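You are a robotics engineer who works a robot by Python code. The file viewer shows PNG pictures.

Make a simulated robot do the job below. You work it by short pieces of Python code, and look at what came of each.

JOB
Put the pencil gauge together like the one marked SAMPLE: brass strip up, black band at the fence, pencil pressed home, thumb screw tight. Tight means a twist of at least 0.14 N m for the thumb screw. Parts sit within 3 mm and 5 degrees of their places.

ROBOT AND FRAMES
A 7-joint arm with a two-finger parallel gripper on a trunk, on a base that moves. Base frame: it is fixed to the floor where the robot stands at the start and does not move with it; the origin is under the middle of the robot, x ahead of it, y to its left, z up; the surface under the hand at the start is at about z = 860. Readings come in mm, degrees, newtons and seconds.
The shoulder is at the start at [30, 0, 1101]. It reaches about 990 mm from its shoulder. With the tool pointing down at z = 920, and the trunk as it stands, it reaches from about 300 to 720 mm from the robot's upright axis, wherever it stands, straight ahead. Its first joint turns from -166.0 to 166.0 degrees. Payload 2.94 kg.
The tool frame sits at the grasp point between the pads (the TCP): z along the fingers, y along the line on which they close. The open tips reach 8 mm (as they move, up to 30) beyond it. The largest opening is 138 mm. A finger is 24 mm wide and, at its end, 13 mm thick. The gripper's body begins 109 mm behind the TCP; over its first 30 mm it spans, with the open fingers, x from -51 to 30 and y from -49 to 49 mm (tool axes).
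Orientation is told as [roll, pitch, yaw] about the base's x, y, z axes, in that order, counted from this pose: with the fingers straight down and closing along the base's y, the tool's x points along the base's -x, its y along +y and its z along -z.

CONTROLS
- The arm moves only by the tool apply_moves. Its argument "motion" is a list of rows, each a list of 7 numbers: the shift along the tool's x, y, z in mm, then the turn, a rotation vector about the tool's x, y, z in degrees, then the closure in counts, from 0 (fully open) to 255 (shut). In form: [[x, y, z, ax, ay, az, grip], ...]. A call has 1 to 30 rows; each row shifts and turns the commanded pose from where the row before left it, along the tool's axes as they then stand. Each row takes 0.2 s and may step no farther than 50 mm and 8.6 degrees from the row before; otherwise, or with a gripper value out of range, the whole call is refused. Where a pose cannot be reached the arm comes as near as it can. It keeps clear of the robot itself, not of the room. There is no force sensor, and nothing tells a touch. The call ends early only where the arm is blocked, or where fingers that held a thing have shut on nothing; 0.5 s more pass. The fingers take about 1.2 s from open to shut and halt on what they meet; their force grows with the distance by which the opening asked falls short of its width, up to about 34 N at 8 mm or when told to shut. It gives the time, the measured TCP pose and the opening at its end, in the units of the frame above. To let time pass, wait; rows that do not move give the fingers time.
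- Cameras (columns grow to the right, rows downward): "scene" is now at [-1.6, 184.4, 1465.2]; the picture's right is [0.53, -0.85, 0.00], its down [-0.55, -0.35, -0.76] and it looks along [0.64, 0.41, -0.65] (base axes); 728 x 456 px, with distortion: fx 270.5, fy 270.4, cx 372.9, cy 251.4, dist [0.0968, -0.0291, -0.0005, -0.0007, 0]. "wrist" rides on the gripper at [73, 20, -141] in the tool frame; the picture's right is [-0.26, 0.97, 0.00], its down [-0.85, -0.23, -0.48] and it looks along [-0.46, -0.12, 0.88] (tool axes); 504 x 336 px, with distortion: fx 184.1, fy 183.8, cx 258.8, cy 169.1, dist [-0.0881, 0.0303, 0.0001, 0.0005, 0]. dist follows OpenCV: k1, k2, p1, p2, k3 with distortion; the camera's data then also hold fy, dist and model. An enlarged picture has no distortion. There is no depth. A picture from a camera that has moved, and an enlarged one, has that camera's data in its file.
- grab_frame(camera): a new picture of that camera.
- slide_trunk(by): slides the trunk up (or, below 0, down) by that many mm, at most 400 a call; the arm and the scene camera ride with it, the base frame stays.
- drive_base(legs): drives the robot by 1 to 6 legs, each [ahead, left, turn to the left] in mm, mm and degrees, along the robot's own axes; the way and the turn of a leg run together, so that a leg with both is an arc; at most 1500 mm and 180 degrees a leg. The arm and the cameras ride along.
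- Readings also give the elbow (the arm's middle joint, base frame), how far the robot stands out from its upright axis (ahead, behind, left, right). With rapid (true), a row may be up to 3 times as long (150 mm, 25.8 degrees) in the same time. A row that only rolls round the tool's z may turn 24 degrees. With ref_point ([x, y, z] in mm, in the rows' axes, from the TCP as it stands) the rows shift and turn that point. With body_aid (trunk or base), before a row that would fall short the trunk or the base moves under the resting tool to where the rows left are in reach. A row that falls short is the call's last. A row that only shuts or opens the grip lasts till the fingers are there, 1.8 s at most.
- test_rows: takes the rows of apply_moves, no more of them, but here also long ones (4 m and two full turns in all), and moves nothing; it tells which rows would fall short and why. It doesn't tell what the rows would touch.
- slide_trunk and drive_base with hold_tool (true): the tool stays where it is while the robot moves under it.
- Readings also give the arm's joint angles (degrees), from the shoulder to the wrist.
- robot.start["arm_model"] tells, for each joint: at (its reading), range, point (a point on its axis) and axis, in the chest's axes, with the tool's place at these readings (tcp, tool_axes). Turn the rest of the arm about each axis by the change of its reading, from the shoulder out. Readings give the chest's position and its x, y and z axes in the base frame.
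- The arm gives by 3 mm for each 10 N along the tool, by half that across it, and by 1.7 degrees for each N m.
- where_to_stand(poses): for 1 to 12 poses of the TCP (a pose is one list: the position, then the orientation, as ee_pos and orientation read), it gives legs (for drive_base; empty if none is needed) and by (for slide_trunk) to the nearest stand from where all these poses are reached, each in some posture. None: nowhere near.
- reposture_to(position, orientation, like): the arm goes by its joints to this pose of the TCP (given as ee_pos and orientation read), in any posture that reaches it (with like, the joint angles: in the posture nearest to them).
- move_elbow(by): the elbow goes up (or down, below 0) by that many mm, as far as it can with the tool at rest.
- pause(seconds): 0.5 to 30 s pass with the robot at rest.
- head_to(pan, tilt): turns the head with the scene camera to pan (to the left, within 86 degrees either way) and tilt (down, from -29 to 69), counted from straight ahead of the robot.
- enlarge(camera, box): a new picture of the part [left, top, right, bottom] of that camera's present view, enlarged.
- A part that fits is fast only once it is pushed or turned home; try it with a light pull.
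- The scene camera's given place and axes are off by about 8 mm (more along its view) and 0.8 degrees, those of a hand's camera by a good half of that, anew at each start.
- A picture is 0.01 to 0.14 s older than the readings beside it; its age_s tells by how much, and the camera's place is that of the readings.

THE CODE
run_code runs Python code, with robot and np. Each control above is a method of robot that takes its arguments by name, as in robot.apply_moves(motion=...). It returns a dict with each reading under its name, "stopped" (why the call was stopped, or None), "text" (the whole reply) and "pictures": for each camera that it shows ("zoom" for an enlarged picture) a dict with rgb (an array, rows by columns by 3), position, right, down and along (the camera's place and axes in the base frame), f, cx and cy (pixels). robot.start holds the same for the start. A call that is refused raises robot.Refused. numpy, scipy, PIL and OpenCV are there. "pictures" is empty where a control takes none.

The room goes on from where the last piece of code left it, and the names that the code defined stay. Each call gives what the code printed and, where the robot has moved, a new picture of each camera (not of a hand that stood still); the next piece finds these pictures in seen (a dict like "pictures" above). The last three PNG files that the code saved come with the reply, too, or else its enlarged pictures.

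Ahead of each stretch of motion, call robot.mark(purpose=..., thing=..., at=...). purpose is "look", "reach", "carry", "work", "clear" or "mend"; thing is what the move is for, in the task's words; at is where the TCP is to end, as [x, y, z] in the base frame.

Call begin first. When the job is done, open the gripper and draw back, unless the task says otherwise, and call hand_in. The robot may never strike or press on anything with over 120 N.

Request:
begin()

```text
The code runs in /workdir/runs/start0.
clock: 0.0
ee_pos: [430.0, 49.4, 1133.5]
orientation: [-0.1, 0.0, 0.0]
finger_gap: 137.9
joint angles: [-21.9, 3.4, -15.5, 101.0, 0.9, 75.7, 6.2]
elbow: [84.4, 13.7, 1458.7]
trunk travel left (down, up): [-322.0, 132.0]
robot x, y, heading: [-1.7, -0.2, -0.0]
stands out: [481.0, 283.0, 292.0, 283.0]
chest position: [0.8, -0.1, 1102.4]
chest axes: [[1.0, 0.0, 0.0], [0.0, 1.0, 0.0], [0.0, 0.0, 1.0]]
head pan, tilt: [32.2, 40.5]
at 0 s; pictures: scene, wrist
```

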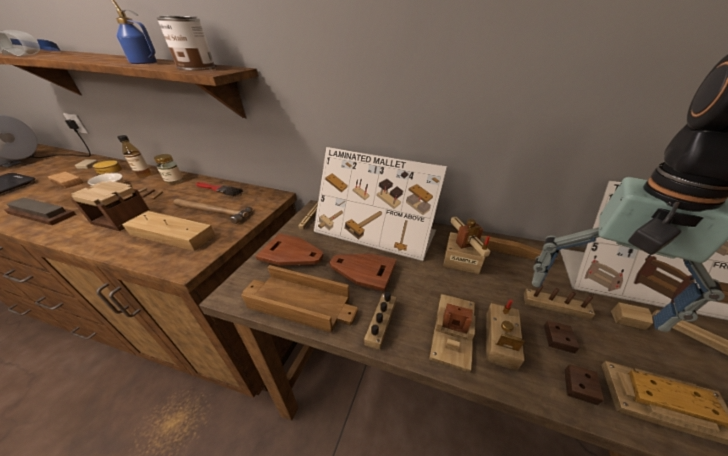

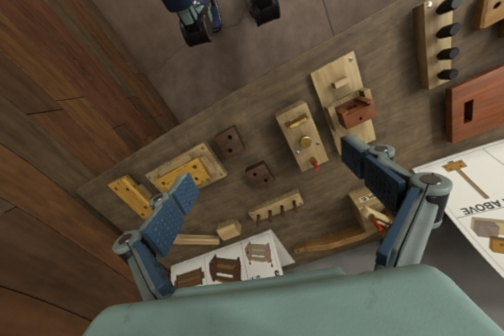

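```python
print(robot.start.keys())
print(robot.start['text'])
print(robot.start['arm_model'])
for k,v in robot.start['pictures'].items():
    print(k,{a:b for a,b in v.items() if a!='rgb'})
from PIL import Image
r=robot.enlarge(camera='scene',box=[410,200,550,380]); print(r['pictures']['zoom']['rgb'].shape,{a:b for a,b in r['pictures']['zoom'].items() if a!='rgb'})
r=robot.enlarge(camera='scene',box=[425,205,515,280])
r=robot.enlarge(camera='scene',box=[420,285,540,375])
```

```text
dict_keys(['stopped', 'text', 'clock', 'ee_pos', 'orientation', 'finger_gap', 'joint angles', 'elbow', 'trunk travel left (down, up)', 'robot x, y, heading', 'stands out', 'chest position', 'chest axes', 'head pan, tilt', 'pictures', 'arm_model'])
clock: 0.0
ee_pos: [430.0, 49.4, 1133.5]
orientation: [-0.1, 0.0, 0.0]
finger_gap: 137.9
joint angles: [-21.9, 3.4, -15.5, 101.0, 0.9, 75.7, 6.2]
elbow: [84.4, 13.7, 1458.7]
trunk travel left (down, up): [-322.0, 132.0]
robot x, y, heading: [-1.7, -0.2, -0.0]
stands out: [481.0, 283.0, 292.0, 283.0]
chest position: [0.8, -0.1, 1102.4]
chest axes: [[1.0, 0.0, 0.0], [0.0, 1.0, 0.0], [0.0, 0.0, 1.0]]
head pan, tilt: [32.2, 40.5]
{'at': [-21.91, 3.44, -15.49, 100.98, 0.91, 75.66, 6.19], 'range': [[-164.0, 164.0], [-84.0, 118.0], [-147.0, 147.0], [2.0, 147.0], [-164.0, 164.0], [-115.0, 115.0], [-172.0, 172.0]], 'point': [[30.0, 0.0, -140.0], [30.0, 0.0, 0.0], [36.0, 2.4, 107.8], [84.0, 11.9, 357.4], [200.2, 25.1, 362.9], [429.5, 50.0, 304.1], [429.6, 50.0, 234.1]], 'axis': [[0.0, 0.0, -1.0], [-0.3731, 0.9278, 0.0], [0.0557, 0.0224, 0.9982], [-0.1121, 0.9936, -0.016], [0.9634, 0.1047, -0.2469], [-0.1083, 0.9941, -0.0006], [0.0008, -0.0006, -1.0]], 'slides': [False, False, False, False, False, False, False], 'tcp': [429.7, 49.8, 32.1], 'tool_axes': [[-1.0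, -0.0004, -0.0008], [-0.0004, 1.0, -0.0006], [0.0008, -0.0006, -1.0]]}
scene {'position': array([  -1.6,  184.4, 1465.2]), 'right': array([ 0.533 , -0.8461,  0.    ]), 'down': array([-0.5495, -0.3462, -0.7604]), 'along': array([ 0.6434,  0.4053, -0.6494]), 'f': 270.5, 'cx': 372.9, 'cy': 251.4, 'fy': 270.4, 'dist': array([ 0.0968, -0.0291, -0.0005, -0.0007,  0.    ]), 'model': 'radial', 'age_s': 0.038}
wrist {'position': array([ 356.8,   68.9, 1275.4]), 'right': array([ 0.2609,  0.9654, -0.    ]), 'down': array([ 0.8481, -0.2292,  0.4777]), 'along': array([ 0.4611, -0.1247, -0.8786]), 'f': 184.1, 'cx': 258.8, 'cy': 169.1, 'fy': 183.8, 'dist': array([-0.0881,  0.0303,  0.0001,  0.0005,  0.    ]), 'model': 'radial', 'age_s': 0.023}
(453, 728, 3) {'position': array([  -1.6,  184.4, 1465.2]), 'right': array([ 0.533 , -0.8461,  0.    ]), 'down': array([-0.5495, -0.3462, -0.7604]), 'along': array([ 0.6434,  0.4053, -0.6494]), 'f': 691.6, 'cx': 98.4, 'cy': 130.7, 'age_s': 0.038}
at 0 s; pictures: 002_zoom.png, 003_zoom.png, 004_zoom.png
```

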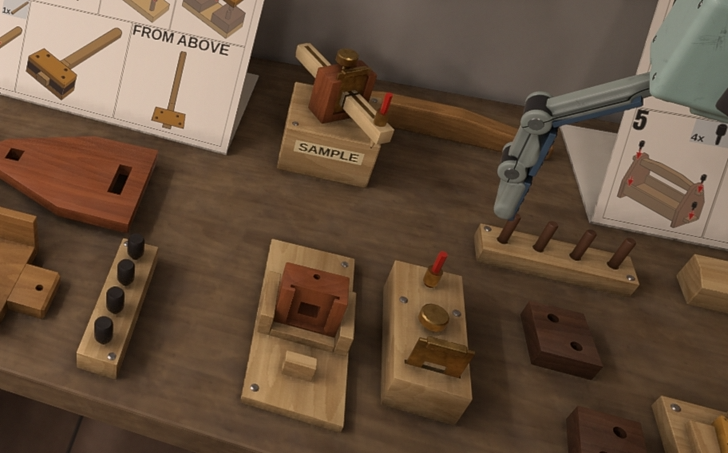

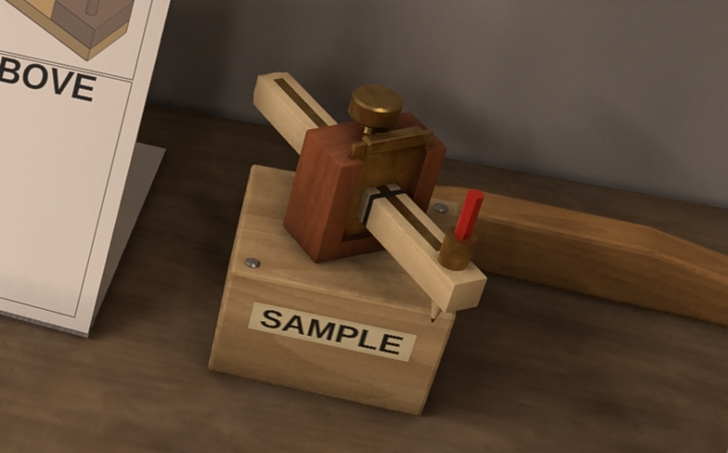

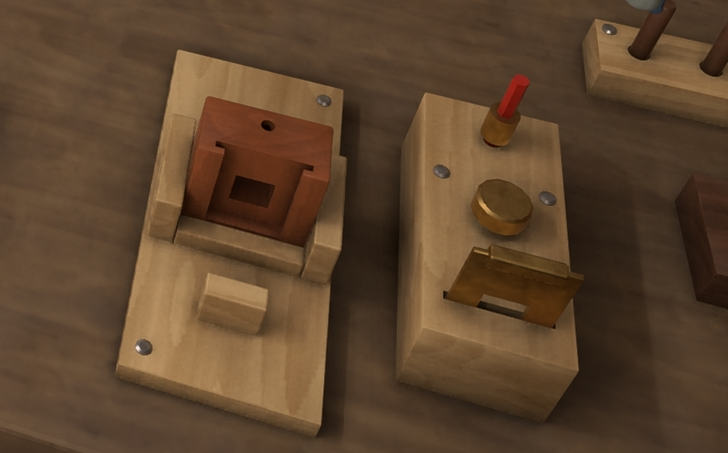

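```python
r=robot.enlarge(camera='scene',box=[230,180,410,340])
r=robot.enlarge(camera='scene',box=[275,190,345,240])
r=robot.enlarge(camera='scene',box=[520,260,728,456])
```

```text
at 0 s; pictures: 005_zoom.png, 006_zoom.png, 007_zoom.png
```

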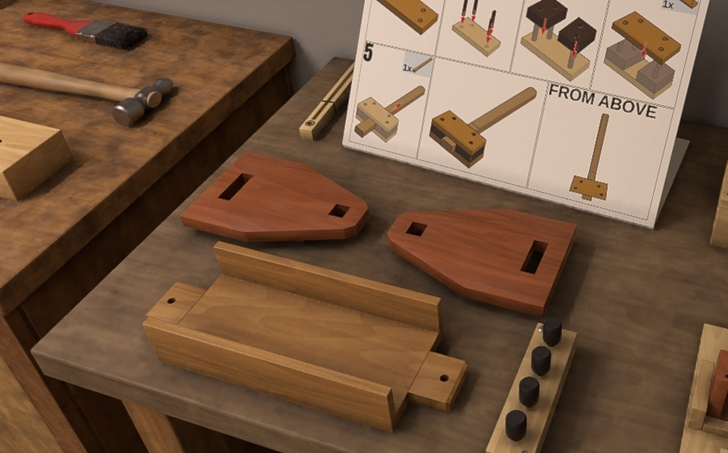

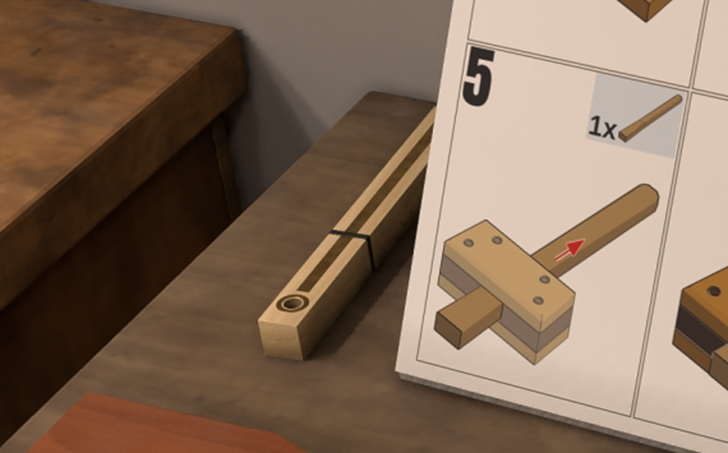

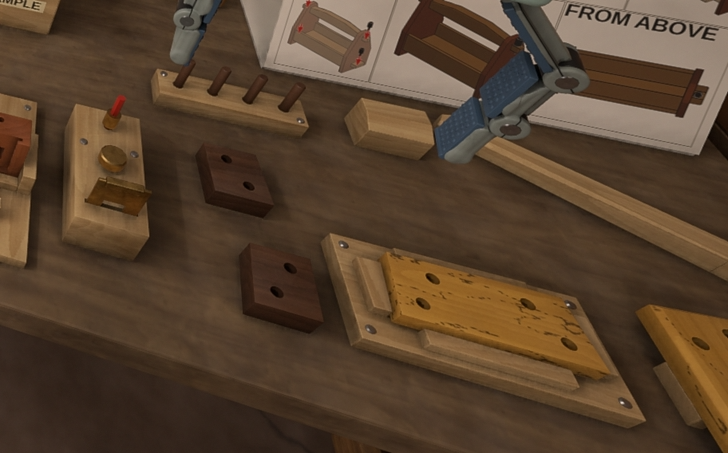

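```python
r=robot.enlarge(camera='wrist',box=[260,40,410,180])
r=robot.enlarge(camera='wrist',box=[330,170,420,240])
r=robot.enlarge(camera='wrist',box=[90,110,310,270])
```

```text
at 0 s; pictures: 008_zoom.png, 009_zoom.png, 010_zoom.png
```

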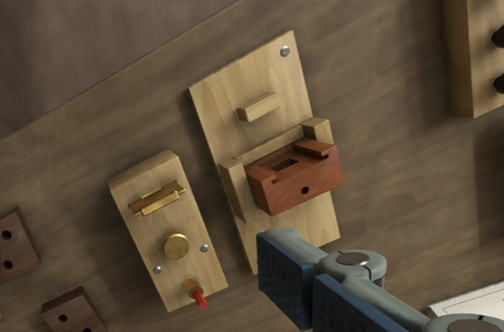

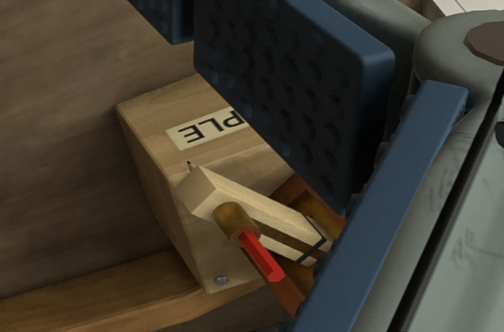

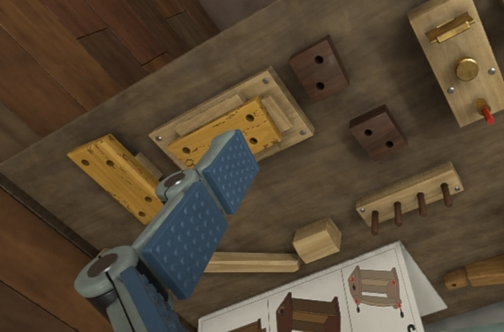

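```python
import cv2
from scipy.spatial.transform import Rotation as Rot
np.set_printoptions(precision=2,suppress=True)
def ray(p,u,v):
    if 'dist' in p and p.get('dist') is not None:
        K=np.array([[p['f'],0,p['cx']],[0,p.get('fy',p['f']),p['cy']],[0,0,1]])
        x,y=cv2.undistortPoints(np.array([[[u,v]]],float),K,np.array(p['dist']))[0,0]
    else:
        x=(u-p['cx'])/p['f'];y=(v-p['cy'])/p['f']
    d=np.array(p['right'])*x+np.array(p['down'])*y+np.array(p['along'])
    return np.array(p['position'],float),d/np.linalg.norm(d)
def onz(p,u,v,z):
    o,d=ray(p,u,v);return o+d*(z-o[2])/d[2]
def proj(p,X):
    X=np.atleast_2d(np.array(X,float))-p['position']
    c=np.stack([X@p['right'],X@p['down'],X@p['along']],1)
    if 'dist' in p and p.get('dist') is not None:
        K=np.array([[p['f'],0,p['cx']],[0,p.get('fy',p['f']),p['cy']],[0,0,1]])
        return cv2.projectPoints(c,np.zeros(3),np.zeros(3),K,np.array(p['dist']))[0][:,0]
    return np.stack([c[:,0]/c[:,2]*p['f']+p['cx'],c[:,1]/c[:,2]*p['f']+p['cy']],1)
def tri(*obs):
    A=np.zeros((3,3));b=np.zeros(3);rs=[]
    for p,u,v in obs:
        o,d=ray(p,u,v);M=np.eye(3)-np.outer(d,d);A+=M;b+=M@o;rs.append((o,M))
    X=np.linalg.solve(A,b)
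    return X,[round(float(np.linalg.norm(M@(X-o))),2) for o,M in rs]
P={}
def zoom(name,cam,box,up=1,save=True):
    p=robot.enlarge(camera=cam,box=[int(round(b)) for b in box])['pictures']['zoom']
    if up!=1:
        p=dict(p);p['rgb']=cv2.resize(p['rgb'],None,fx=up,fy=up,interpolation=cv2.INTER_CUBIC)
        p['f']*=up;p['cx']=(p['cx']+.5)*up-.5;p['cy']=(p['cy']+.5)*up-.5
    p['cam']=cam
    P[name]=p
    if save: Image.fromarray(p['rgb']).save(name+'.png')
    return p
zoom('s_fence','scene',[425,290,485,345],2)
zoom('s_hold','scene',[480,295,535,355],2)
zoom('s_sample','scene',[445,212,500,262],2)
```

```text
at 0 s; pictures: s_fence.png, s_hold.png, s_sample.png
```

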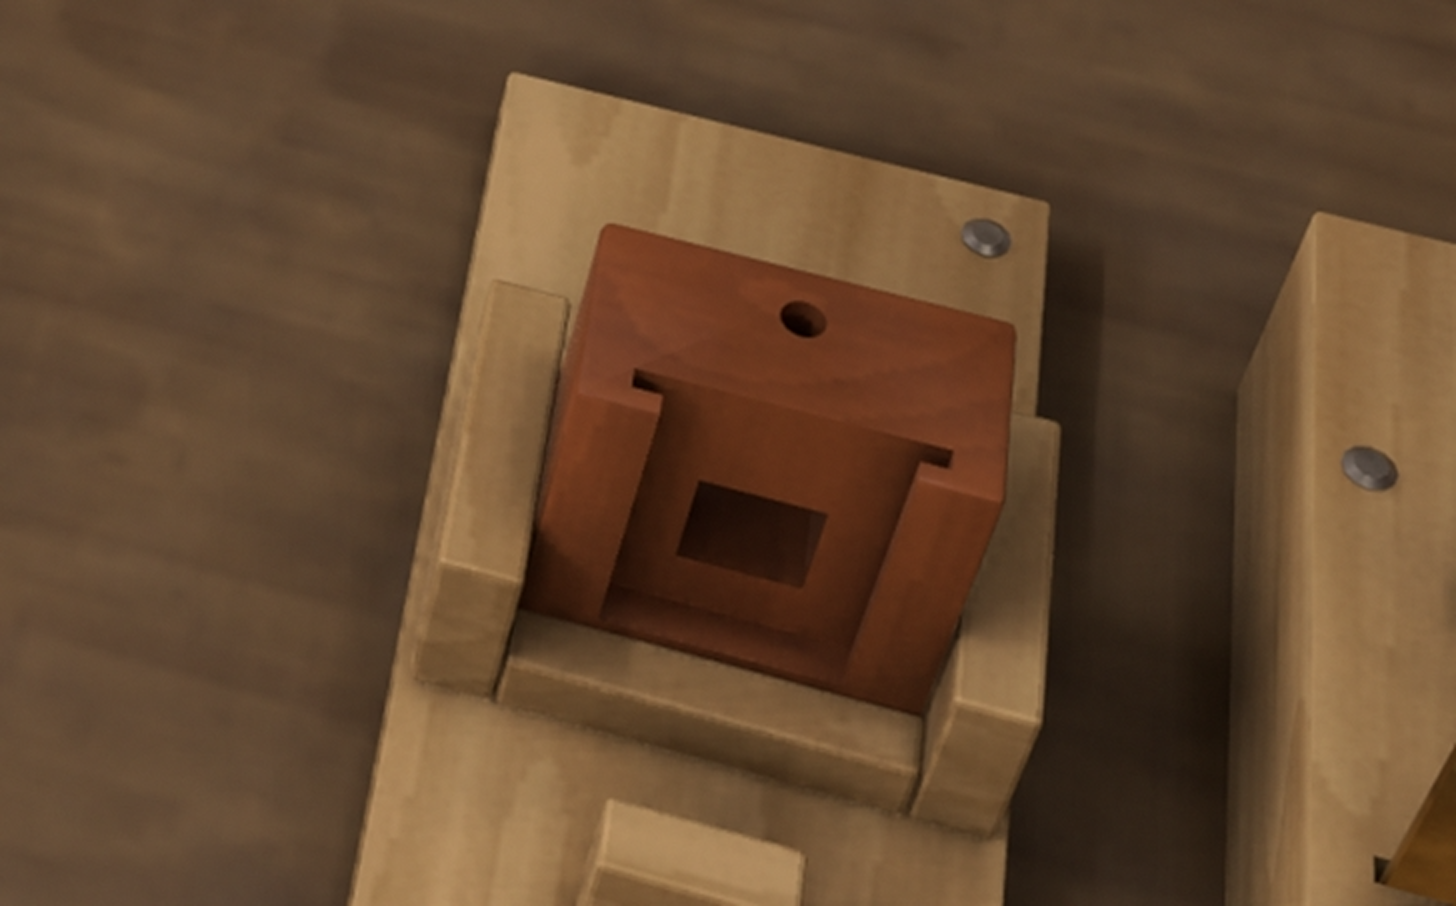

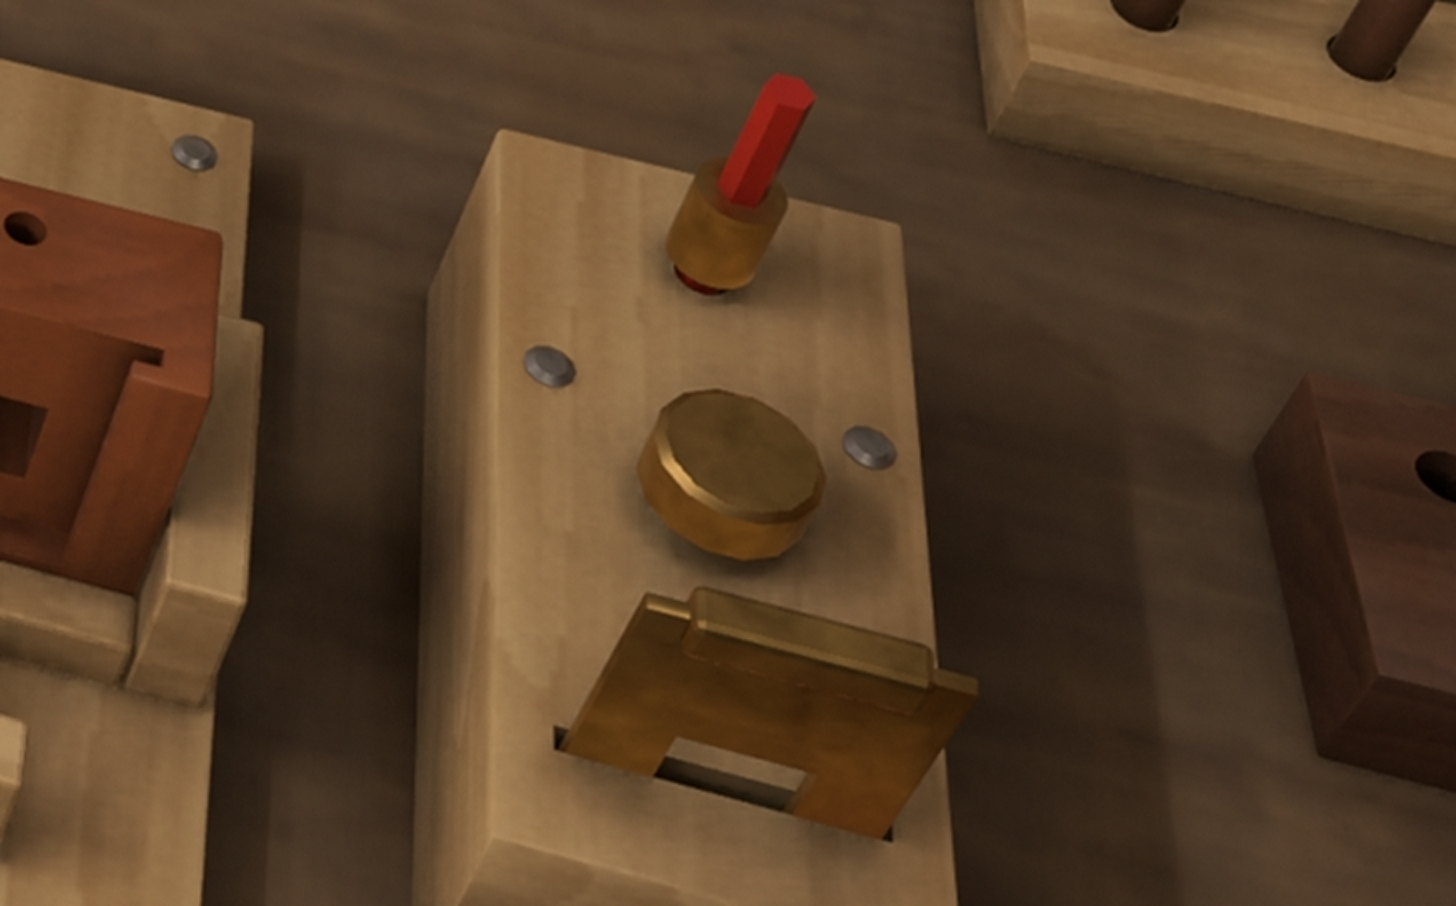

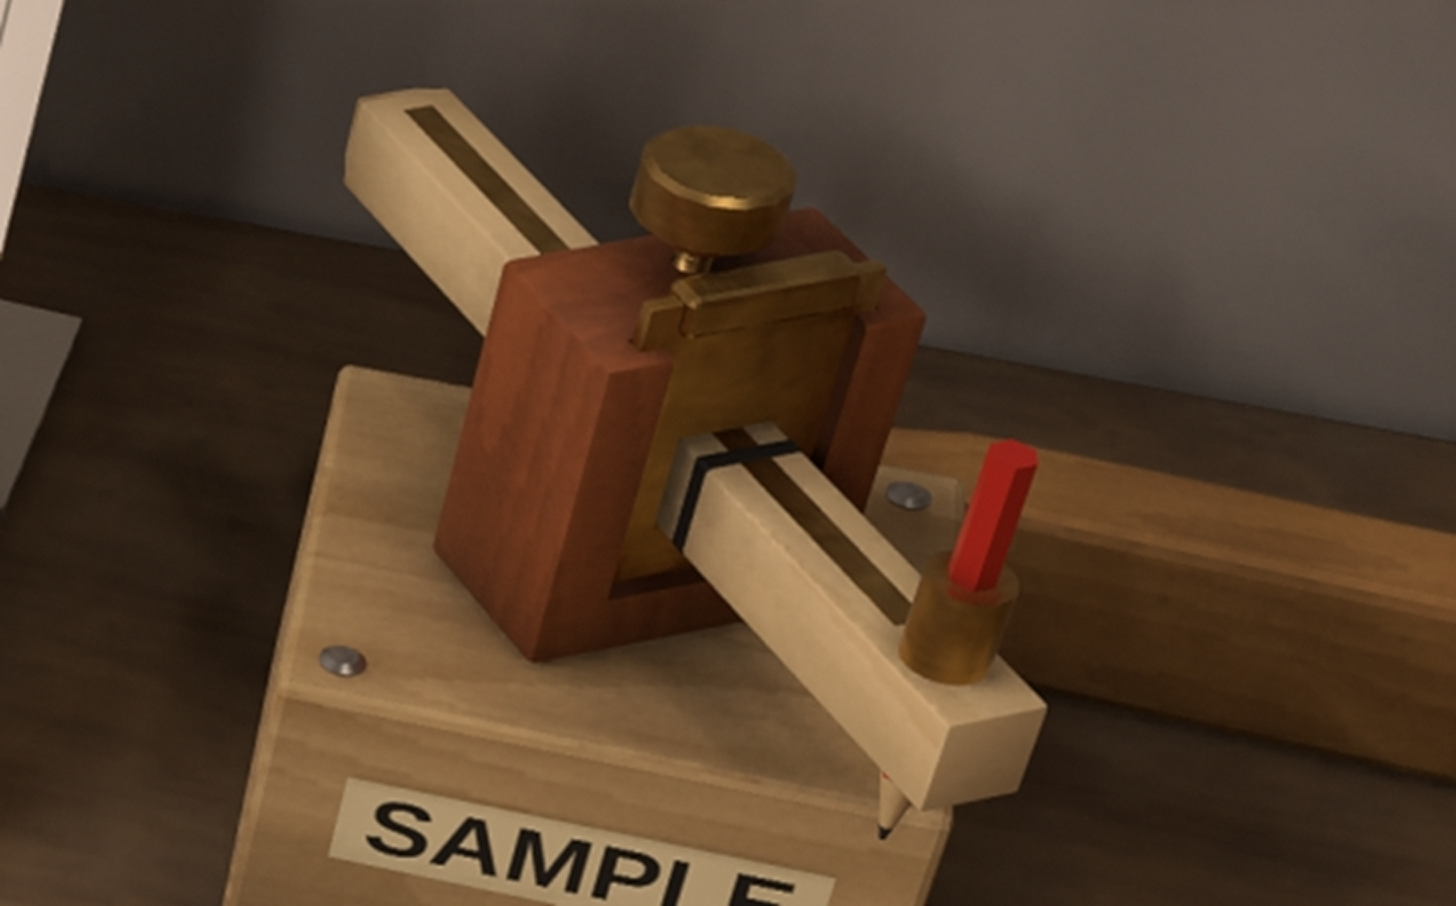

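```python
zoom('w_fence','wrist',[325,80,385,135],3)
zoom('w_hold','wrist',[275,105,335,175],3)
zoom('w_jig','wrist',[305,48,375,110],3)
```

```text
at 0 s; pictures: w_fence.png, w_hold.png, w_jig.png
```

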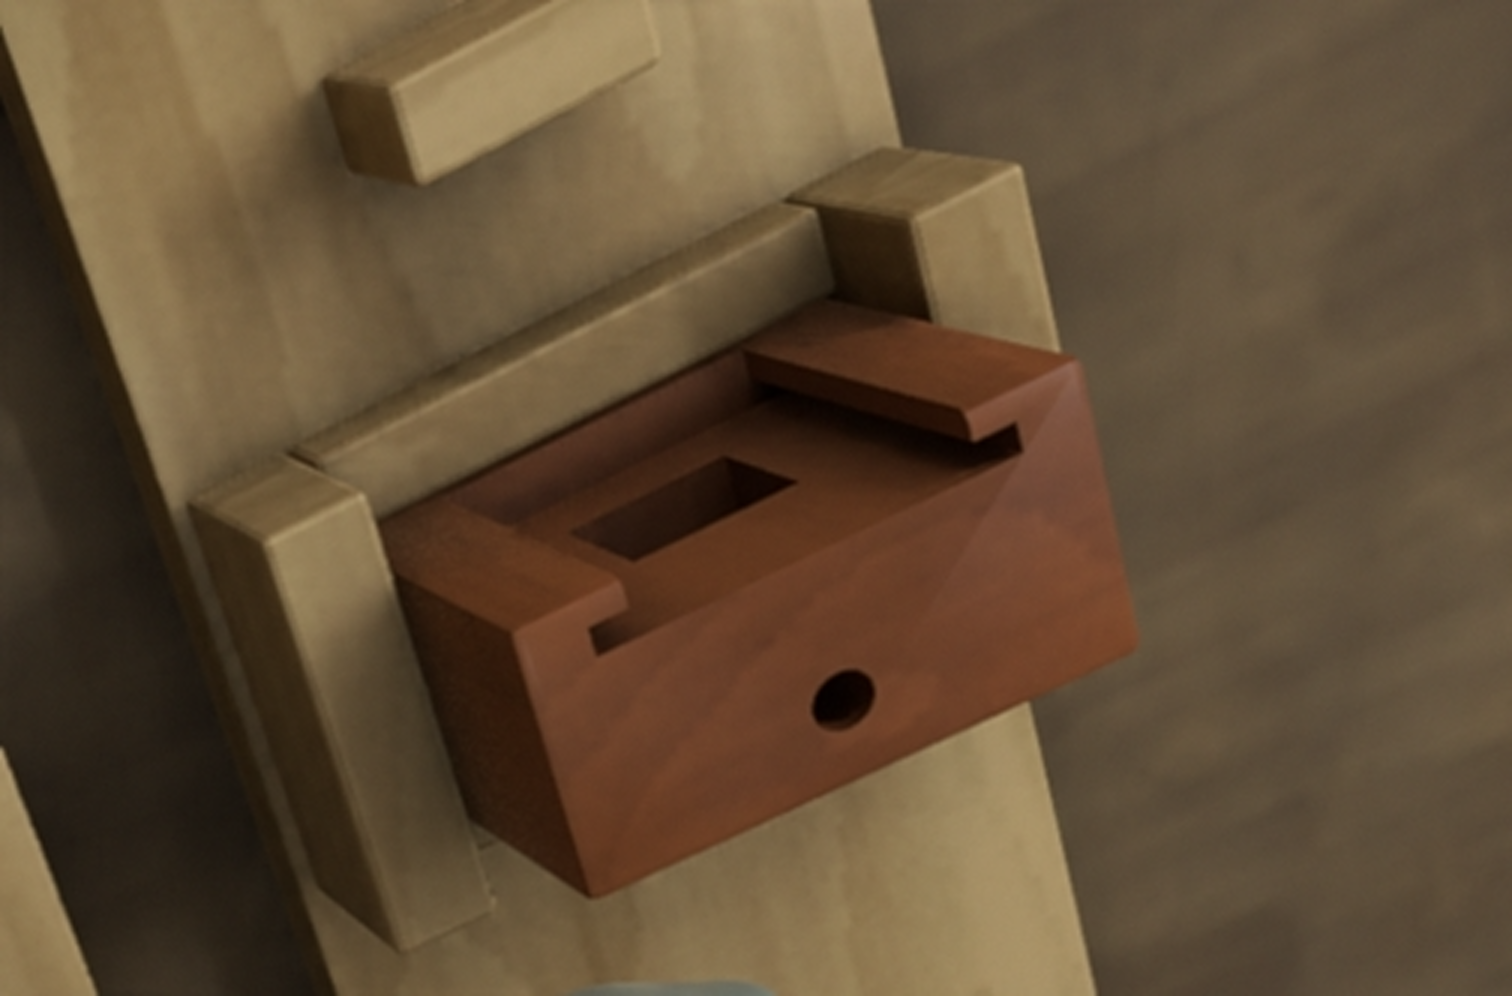

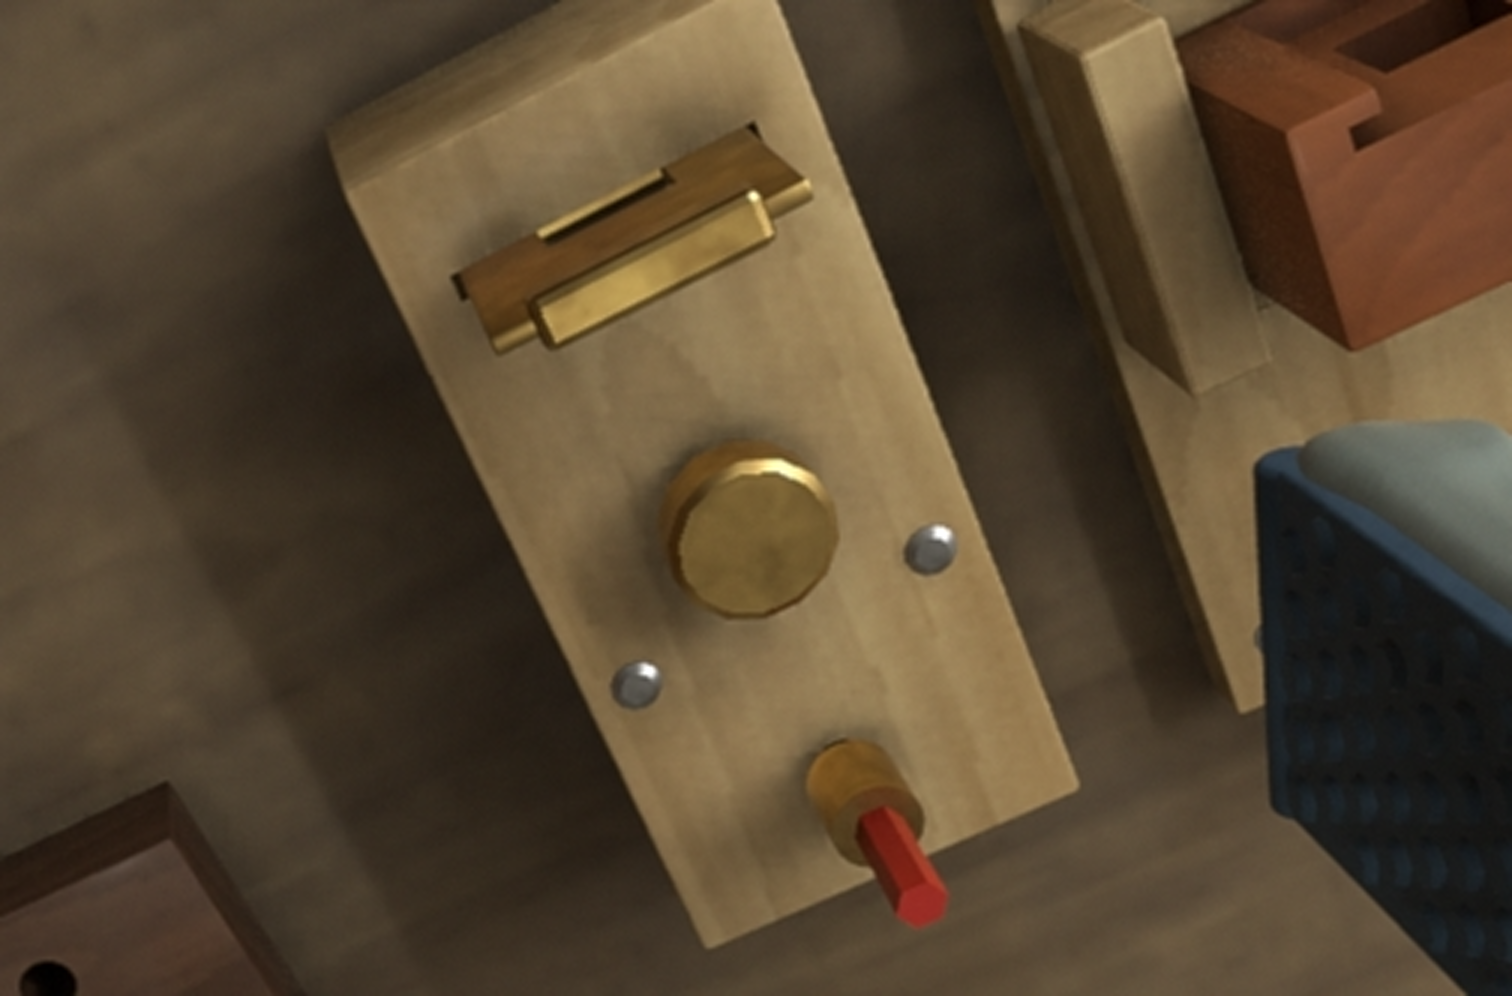

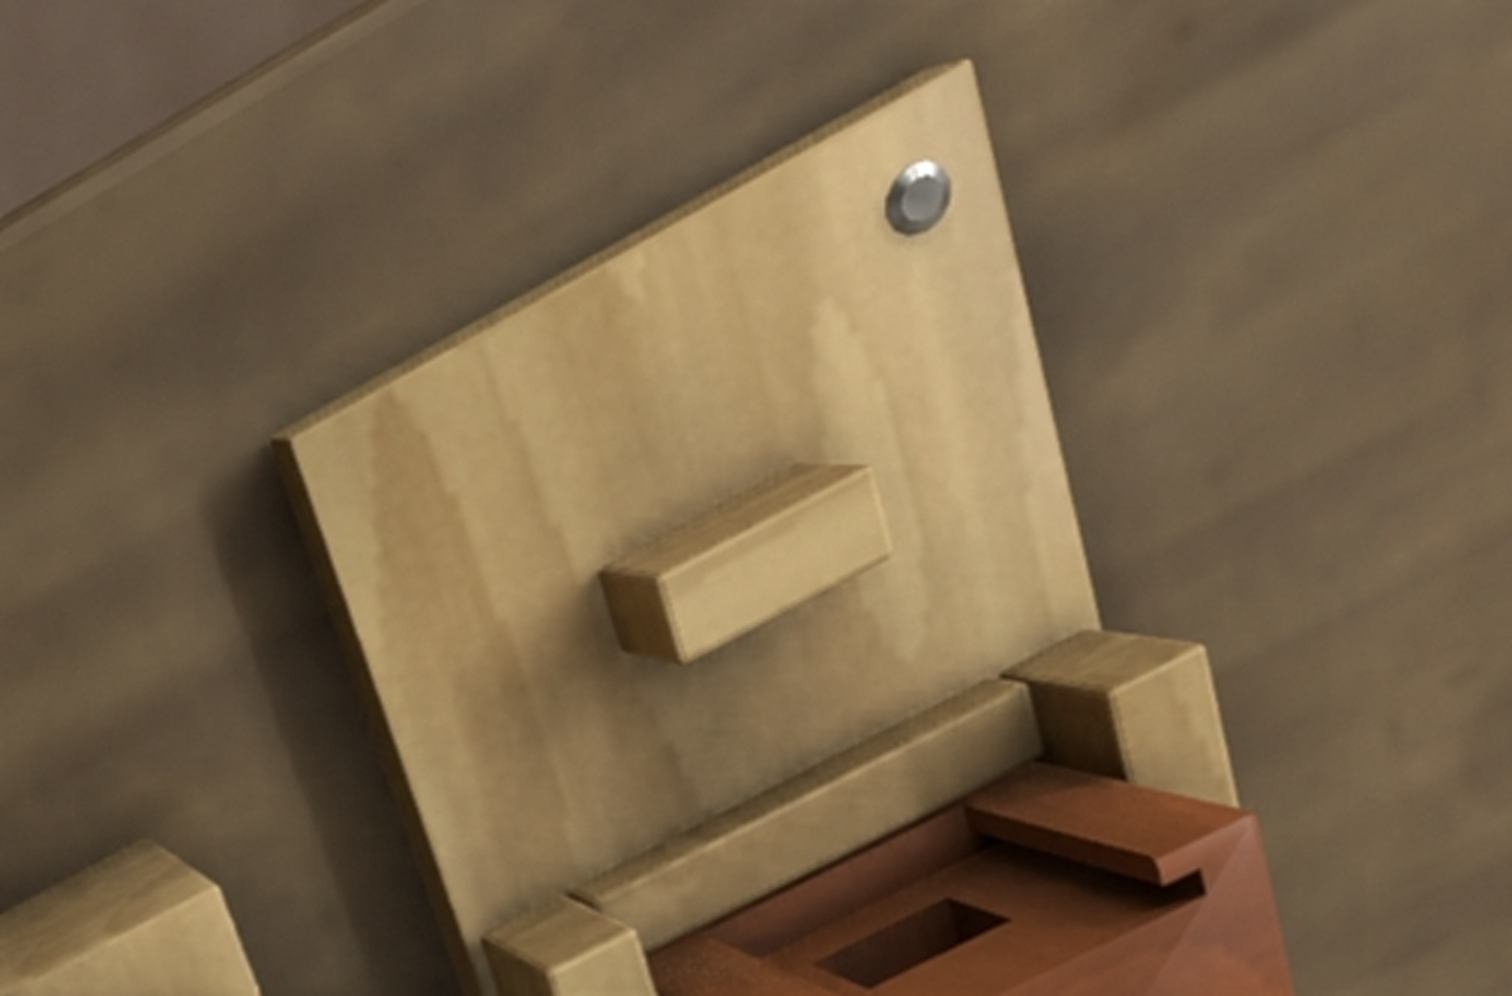

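```python
zoom('s_jig','scene',[420,325,485,375],2)
zoom('s_beam','scene',[285,195,335,235],2)
OB={}
def add(pic,**k):
    for n,uv in k.items(): OB.setdefault(n,{})[pic]=uv
add('s_fence',fBL=(605,224),fBR=(1016,325),fFL=(577,392),fFR=(1002,501),hole=(803,319),gBL=(635,368),gBR=(953,450),gFL=(632,387),gFR=(951,468),mTL=(699,481),mTR=(828,514),mBL=(675,554),mBR=(804,588),jscB=(986,237))
add('w_fence',fBL=(1139,650),fBR=(592,898),fFL=(1081,360),fFR=(514,632),hole=(843,700),gBL=(1022,453),gBR=(597,657),gFL=(1016,422),gFR=(588,626),mTL=(797,482),mTR=(636,561),mBL=(726,456),mBR=(573,532))
add('s_hold',hscL=(549,365),hscR=(870,446),pentop=(791,92),knob=(738,453),hBL=(499,129),hBR=(901,225),slFL=(553,749),slFR=(892,841),tabc=(814,636))
add('w_hold',hscL=(932,550),hscR=(637,686),pentop=(922,905),knob=(755,542),hBL=(1080,787),hBR=(708,949),slFL=(755,122),slFR=(451,276),tabc=(657,271))
for n,o in OB.items():
    if len(o)>1: print(n,*tri(*[(P[k],*uv) for k,uv in o.items()]))
```

```text
fBL [484.01 267.56 913.38] [10.05, 10.05]
fBR [498.65 207.72 912.  ] [9.32, 9.32]
fFL [450.48 259.93 913.61] [9.84, 9.84]
fFR [465.29 200.21 911.84] [9.2, 9.2]
hole [481.66 235.48 913.42] [9.56, 9.56]
gBL [458.76 253.93 914.13] [9.67, 9.67]
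gBR [470.25 209.   912.33] [9.3, 9.3]
gFL [455.23 253.16 914.08] [9.73, 9.73]
gFR [466.54 208.18 912.53] [9.13, 9.13]
mTL [462.53 241.04 890.6 ] [9.64, 9.64]
mTR [466.94 222.45 890.64] [9.61, 9.61]
mBL [462.66 241.44 871.35] [9.84, 9.84]
mBR [466.86 222.55 871.85] [9.96, 9.96]
hscL [528.84 154.02 878.91] [8.88, 8.88]
hscR [543.36 104.3  874.42] [8.24, 8.24]
pentop [565.71 135.81 924.79] [8.75, 8.75]
knob [515.52 124.56 891.22] [8.33, 8.33]
hBL [577.28 173.73 879.  ] [9.33, 9.33]
hBR [597.28 108.36 873.01] [8.66, 8.66]
slFL [454.89 135.99 877.72] [8.5, 8.5]
slFR [467.57  87.54 874.73] [7.81, 7.81]
tabc [460.15 111.96 921.92] [8.24, 8.24]
at 0 s; pictures: s_jig.png, s_beam.png
```

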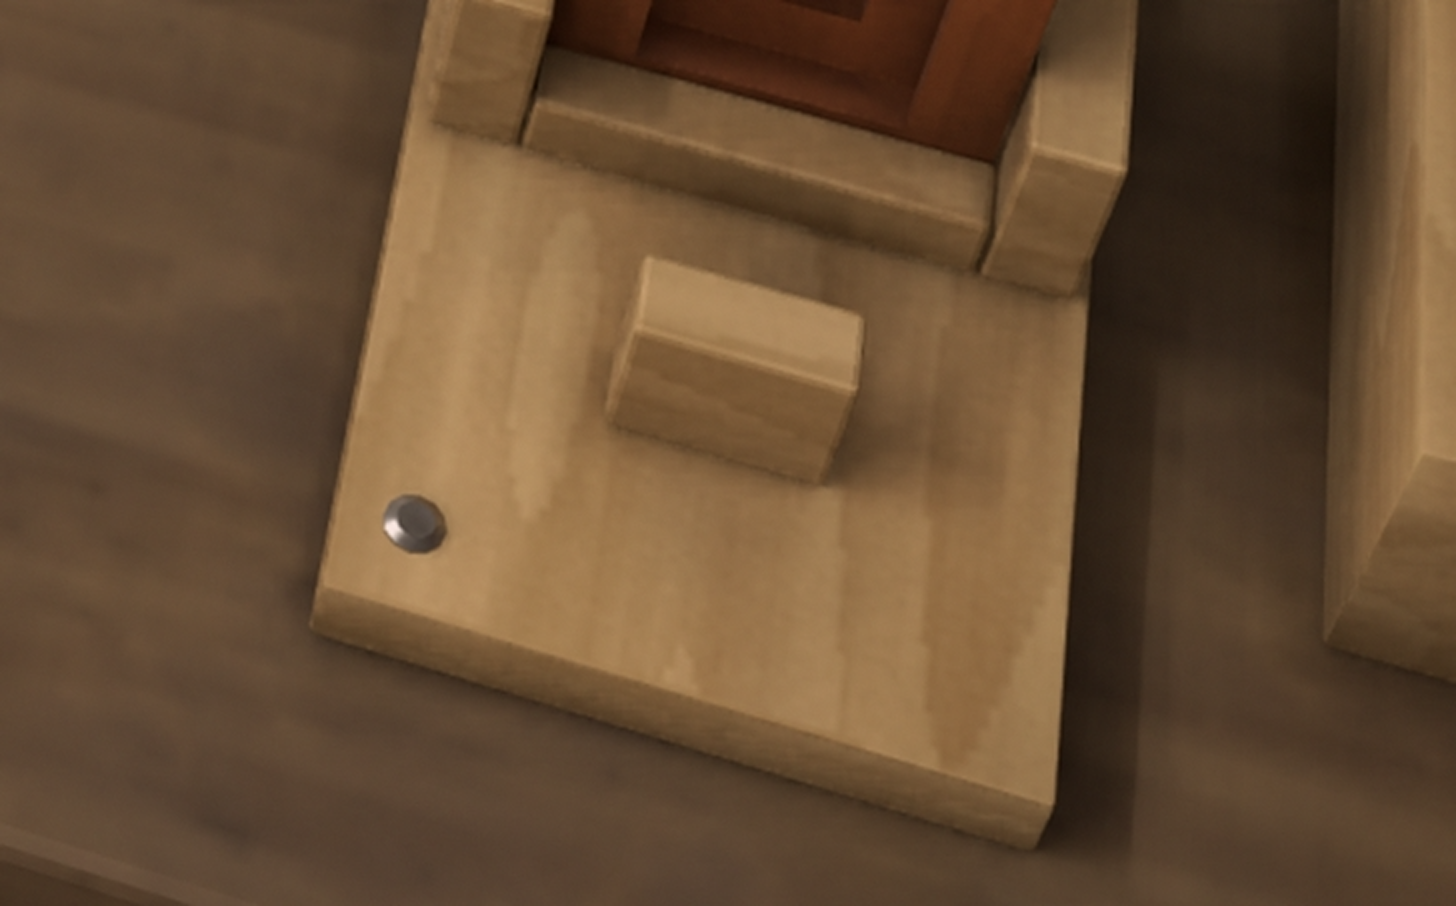

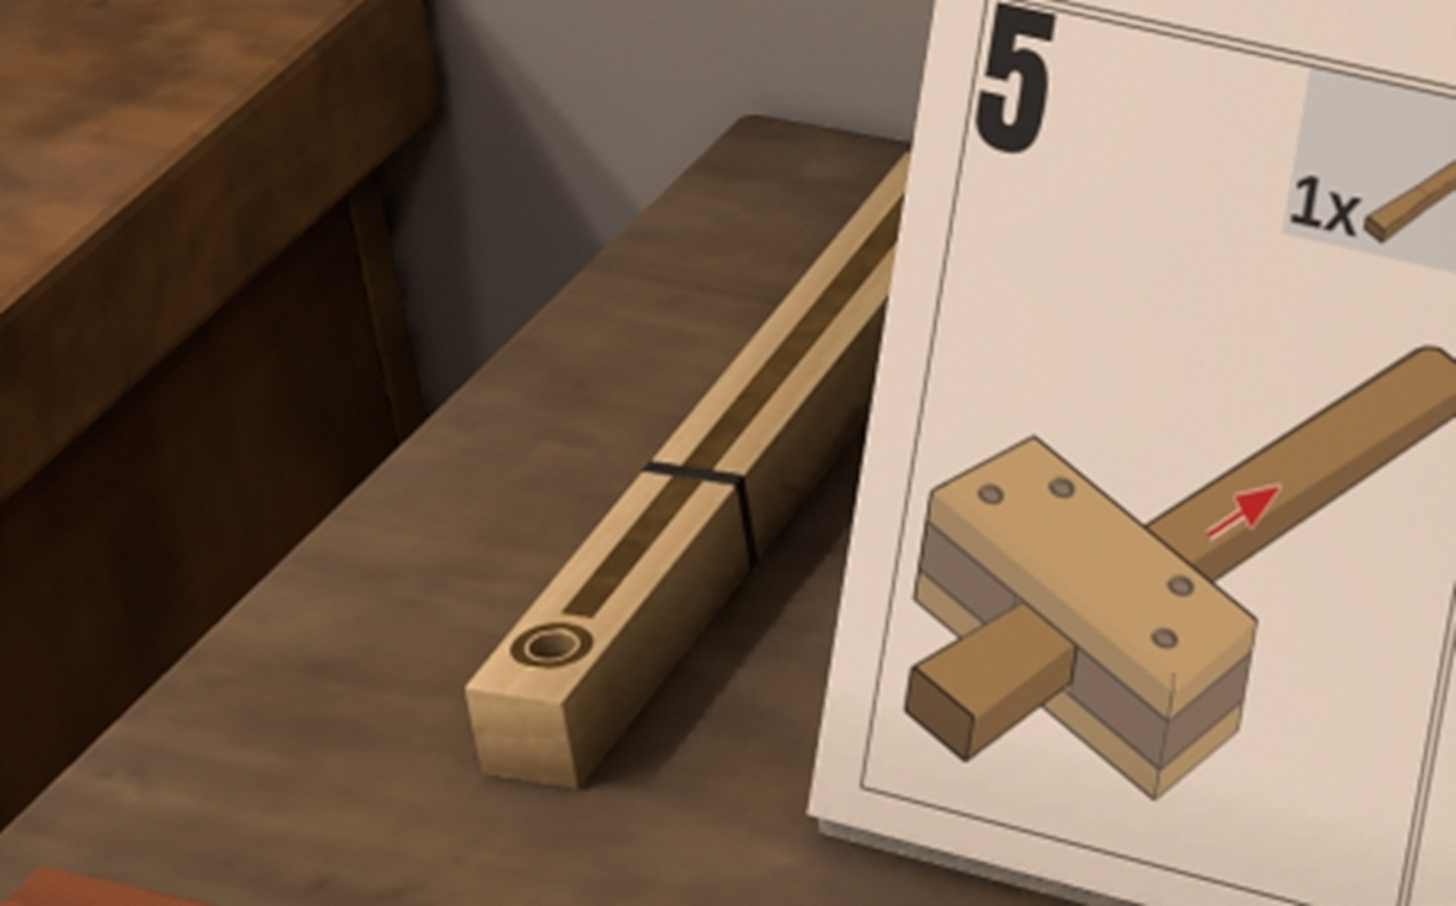

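```python
zoom('w_fingR','wrist',[130,165,215,260],3)
zoom('w_fingL','wrist',[330,125,420,220],3)
zoom('s_fing','scene',[520,170,728,345],2)
S0=robot.start['pictures']['scene']
for n,uv in dict(tabFL=(200,305),tabF2=(400,372),tabF3=(650,455),tabBL=(311,200),cardL=(313,231),cardR=(423,261),cardRB=(435,229),leg=(290,415),cabFL=(265,395),cabtop=(168,295)).items():
    print(n,onz(S0,*uv,860),onz(S0,*uv,0))
for uv in [(482,774),(580,788),(752,568)]: print(onz(P['s_beam'],*uv,860))
for uv in [(466,688),(565,703),(645,466),(745,480),(551,644),(905,195)]: print(onz(P['s_beam'],*uv,878))
```

```text
tabFL [157.83 839.64 860.  ] [ 384.38 1770.74    0.  ]
tabF2 [278.67 289.19 860.  ] [676.93 438.1    0.  ]
tabF3 [ 390.87 -144.92  860.  ] [ 948.58 -612.89    0.  ]
tabBL [746.98 976.48 860.  ] [1810.72 2102.03    0.  ]
cardL [577.94 815.34 860.  ] [1401.48 1711.92    0.  ]
cardR [644.8  396.29 860.  ] [1563.35  697.39    0.  ]
cardRB [834.25 432.53 860.  ] [2022.01  785.13    0.  ]
leg [ 89.62 435.13 860.  ] [219.25 791.43   0.  ]
cabFL [ 89.23 506.55 860.  ] [218.3  964.33  -0.  ]
cabtop [134.45 945.67 860.  ] [ 327.78 2027.46    0.  ]
[559.05 866.79 860.  ]
[564.83 850.14 860.  ]
[629.4  870.19 860.  ]
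[558.79 865.84 878.  ]
[564.33 849.   878.  ]
[624.5 886.9 878. ]
[630.42 869.22 878.  ]
[575.72 862.86 878.  ]
[718.26 909.15 878.  ]
at 0 s; pictures: w_fingR.png, w_fingL.png, s_fing.png
```

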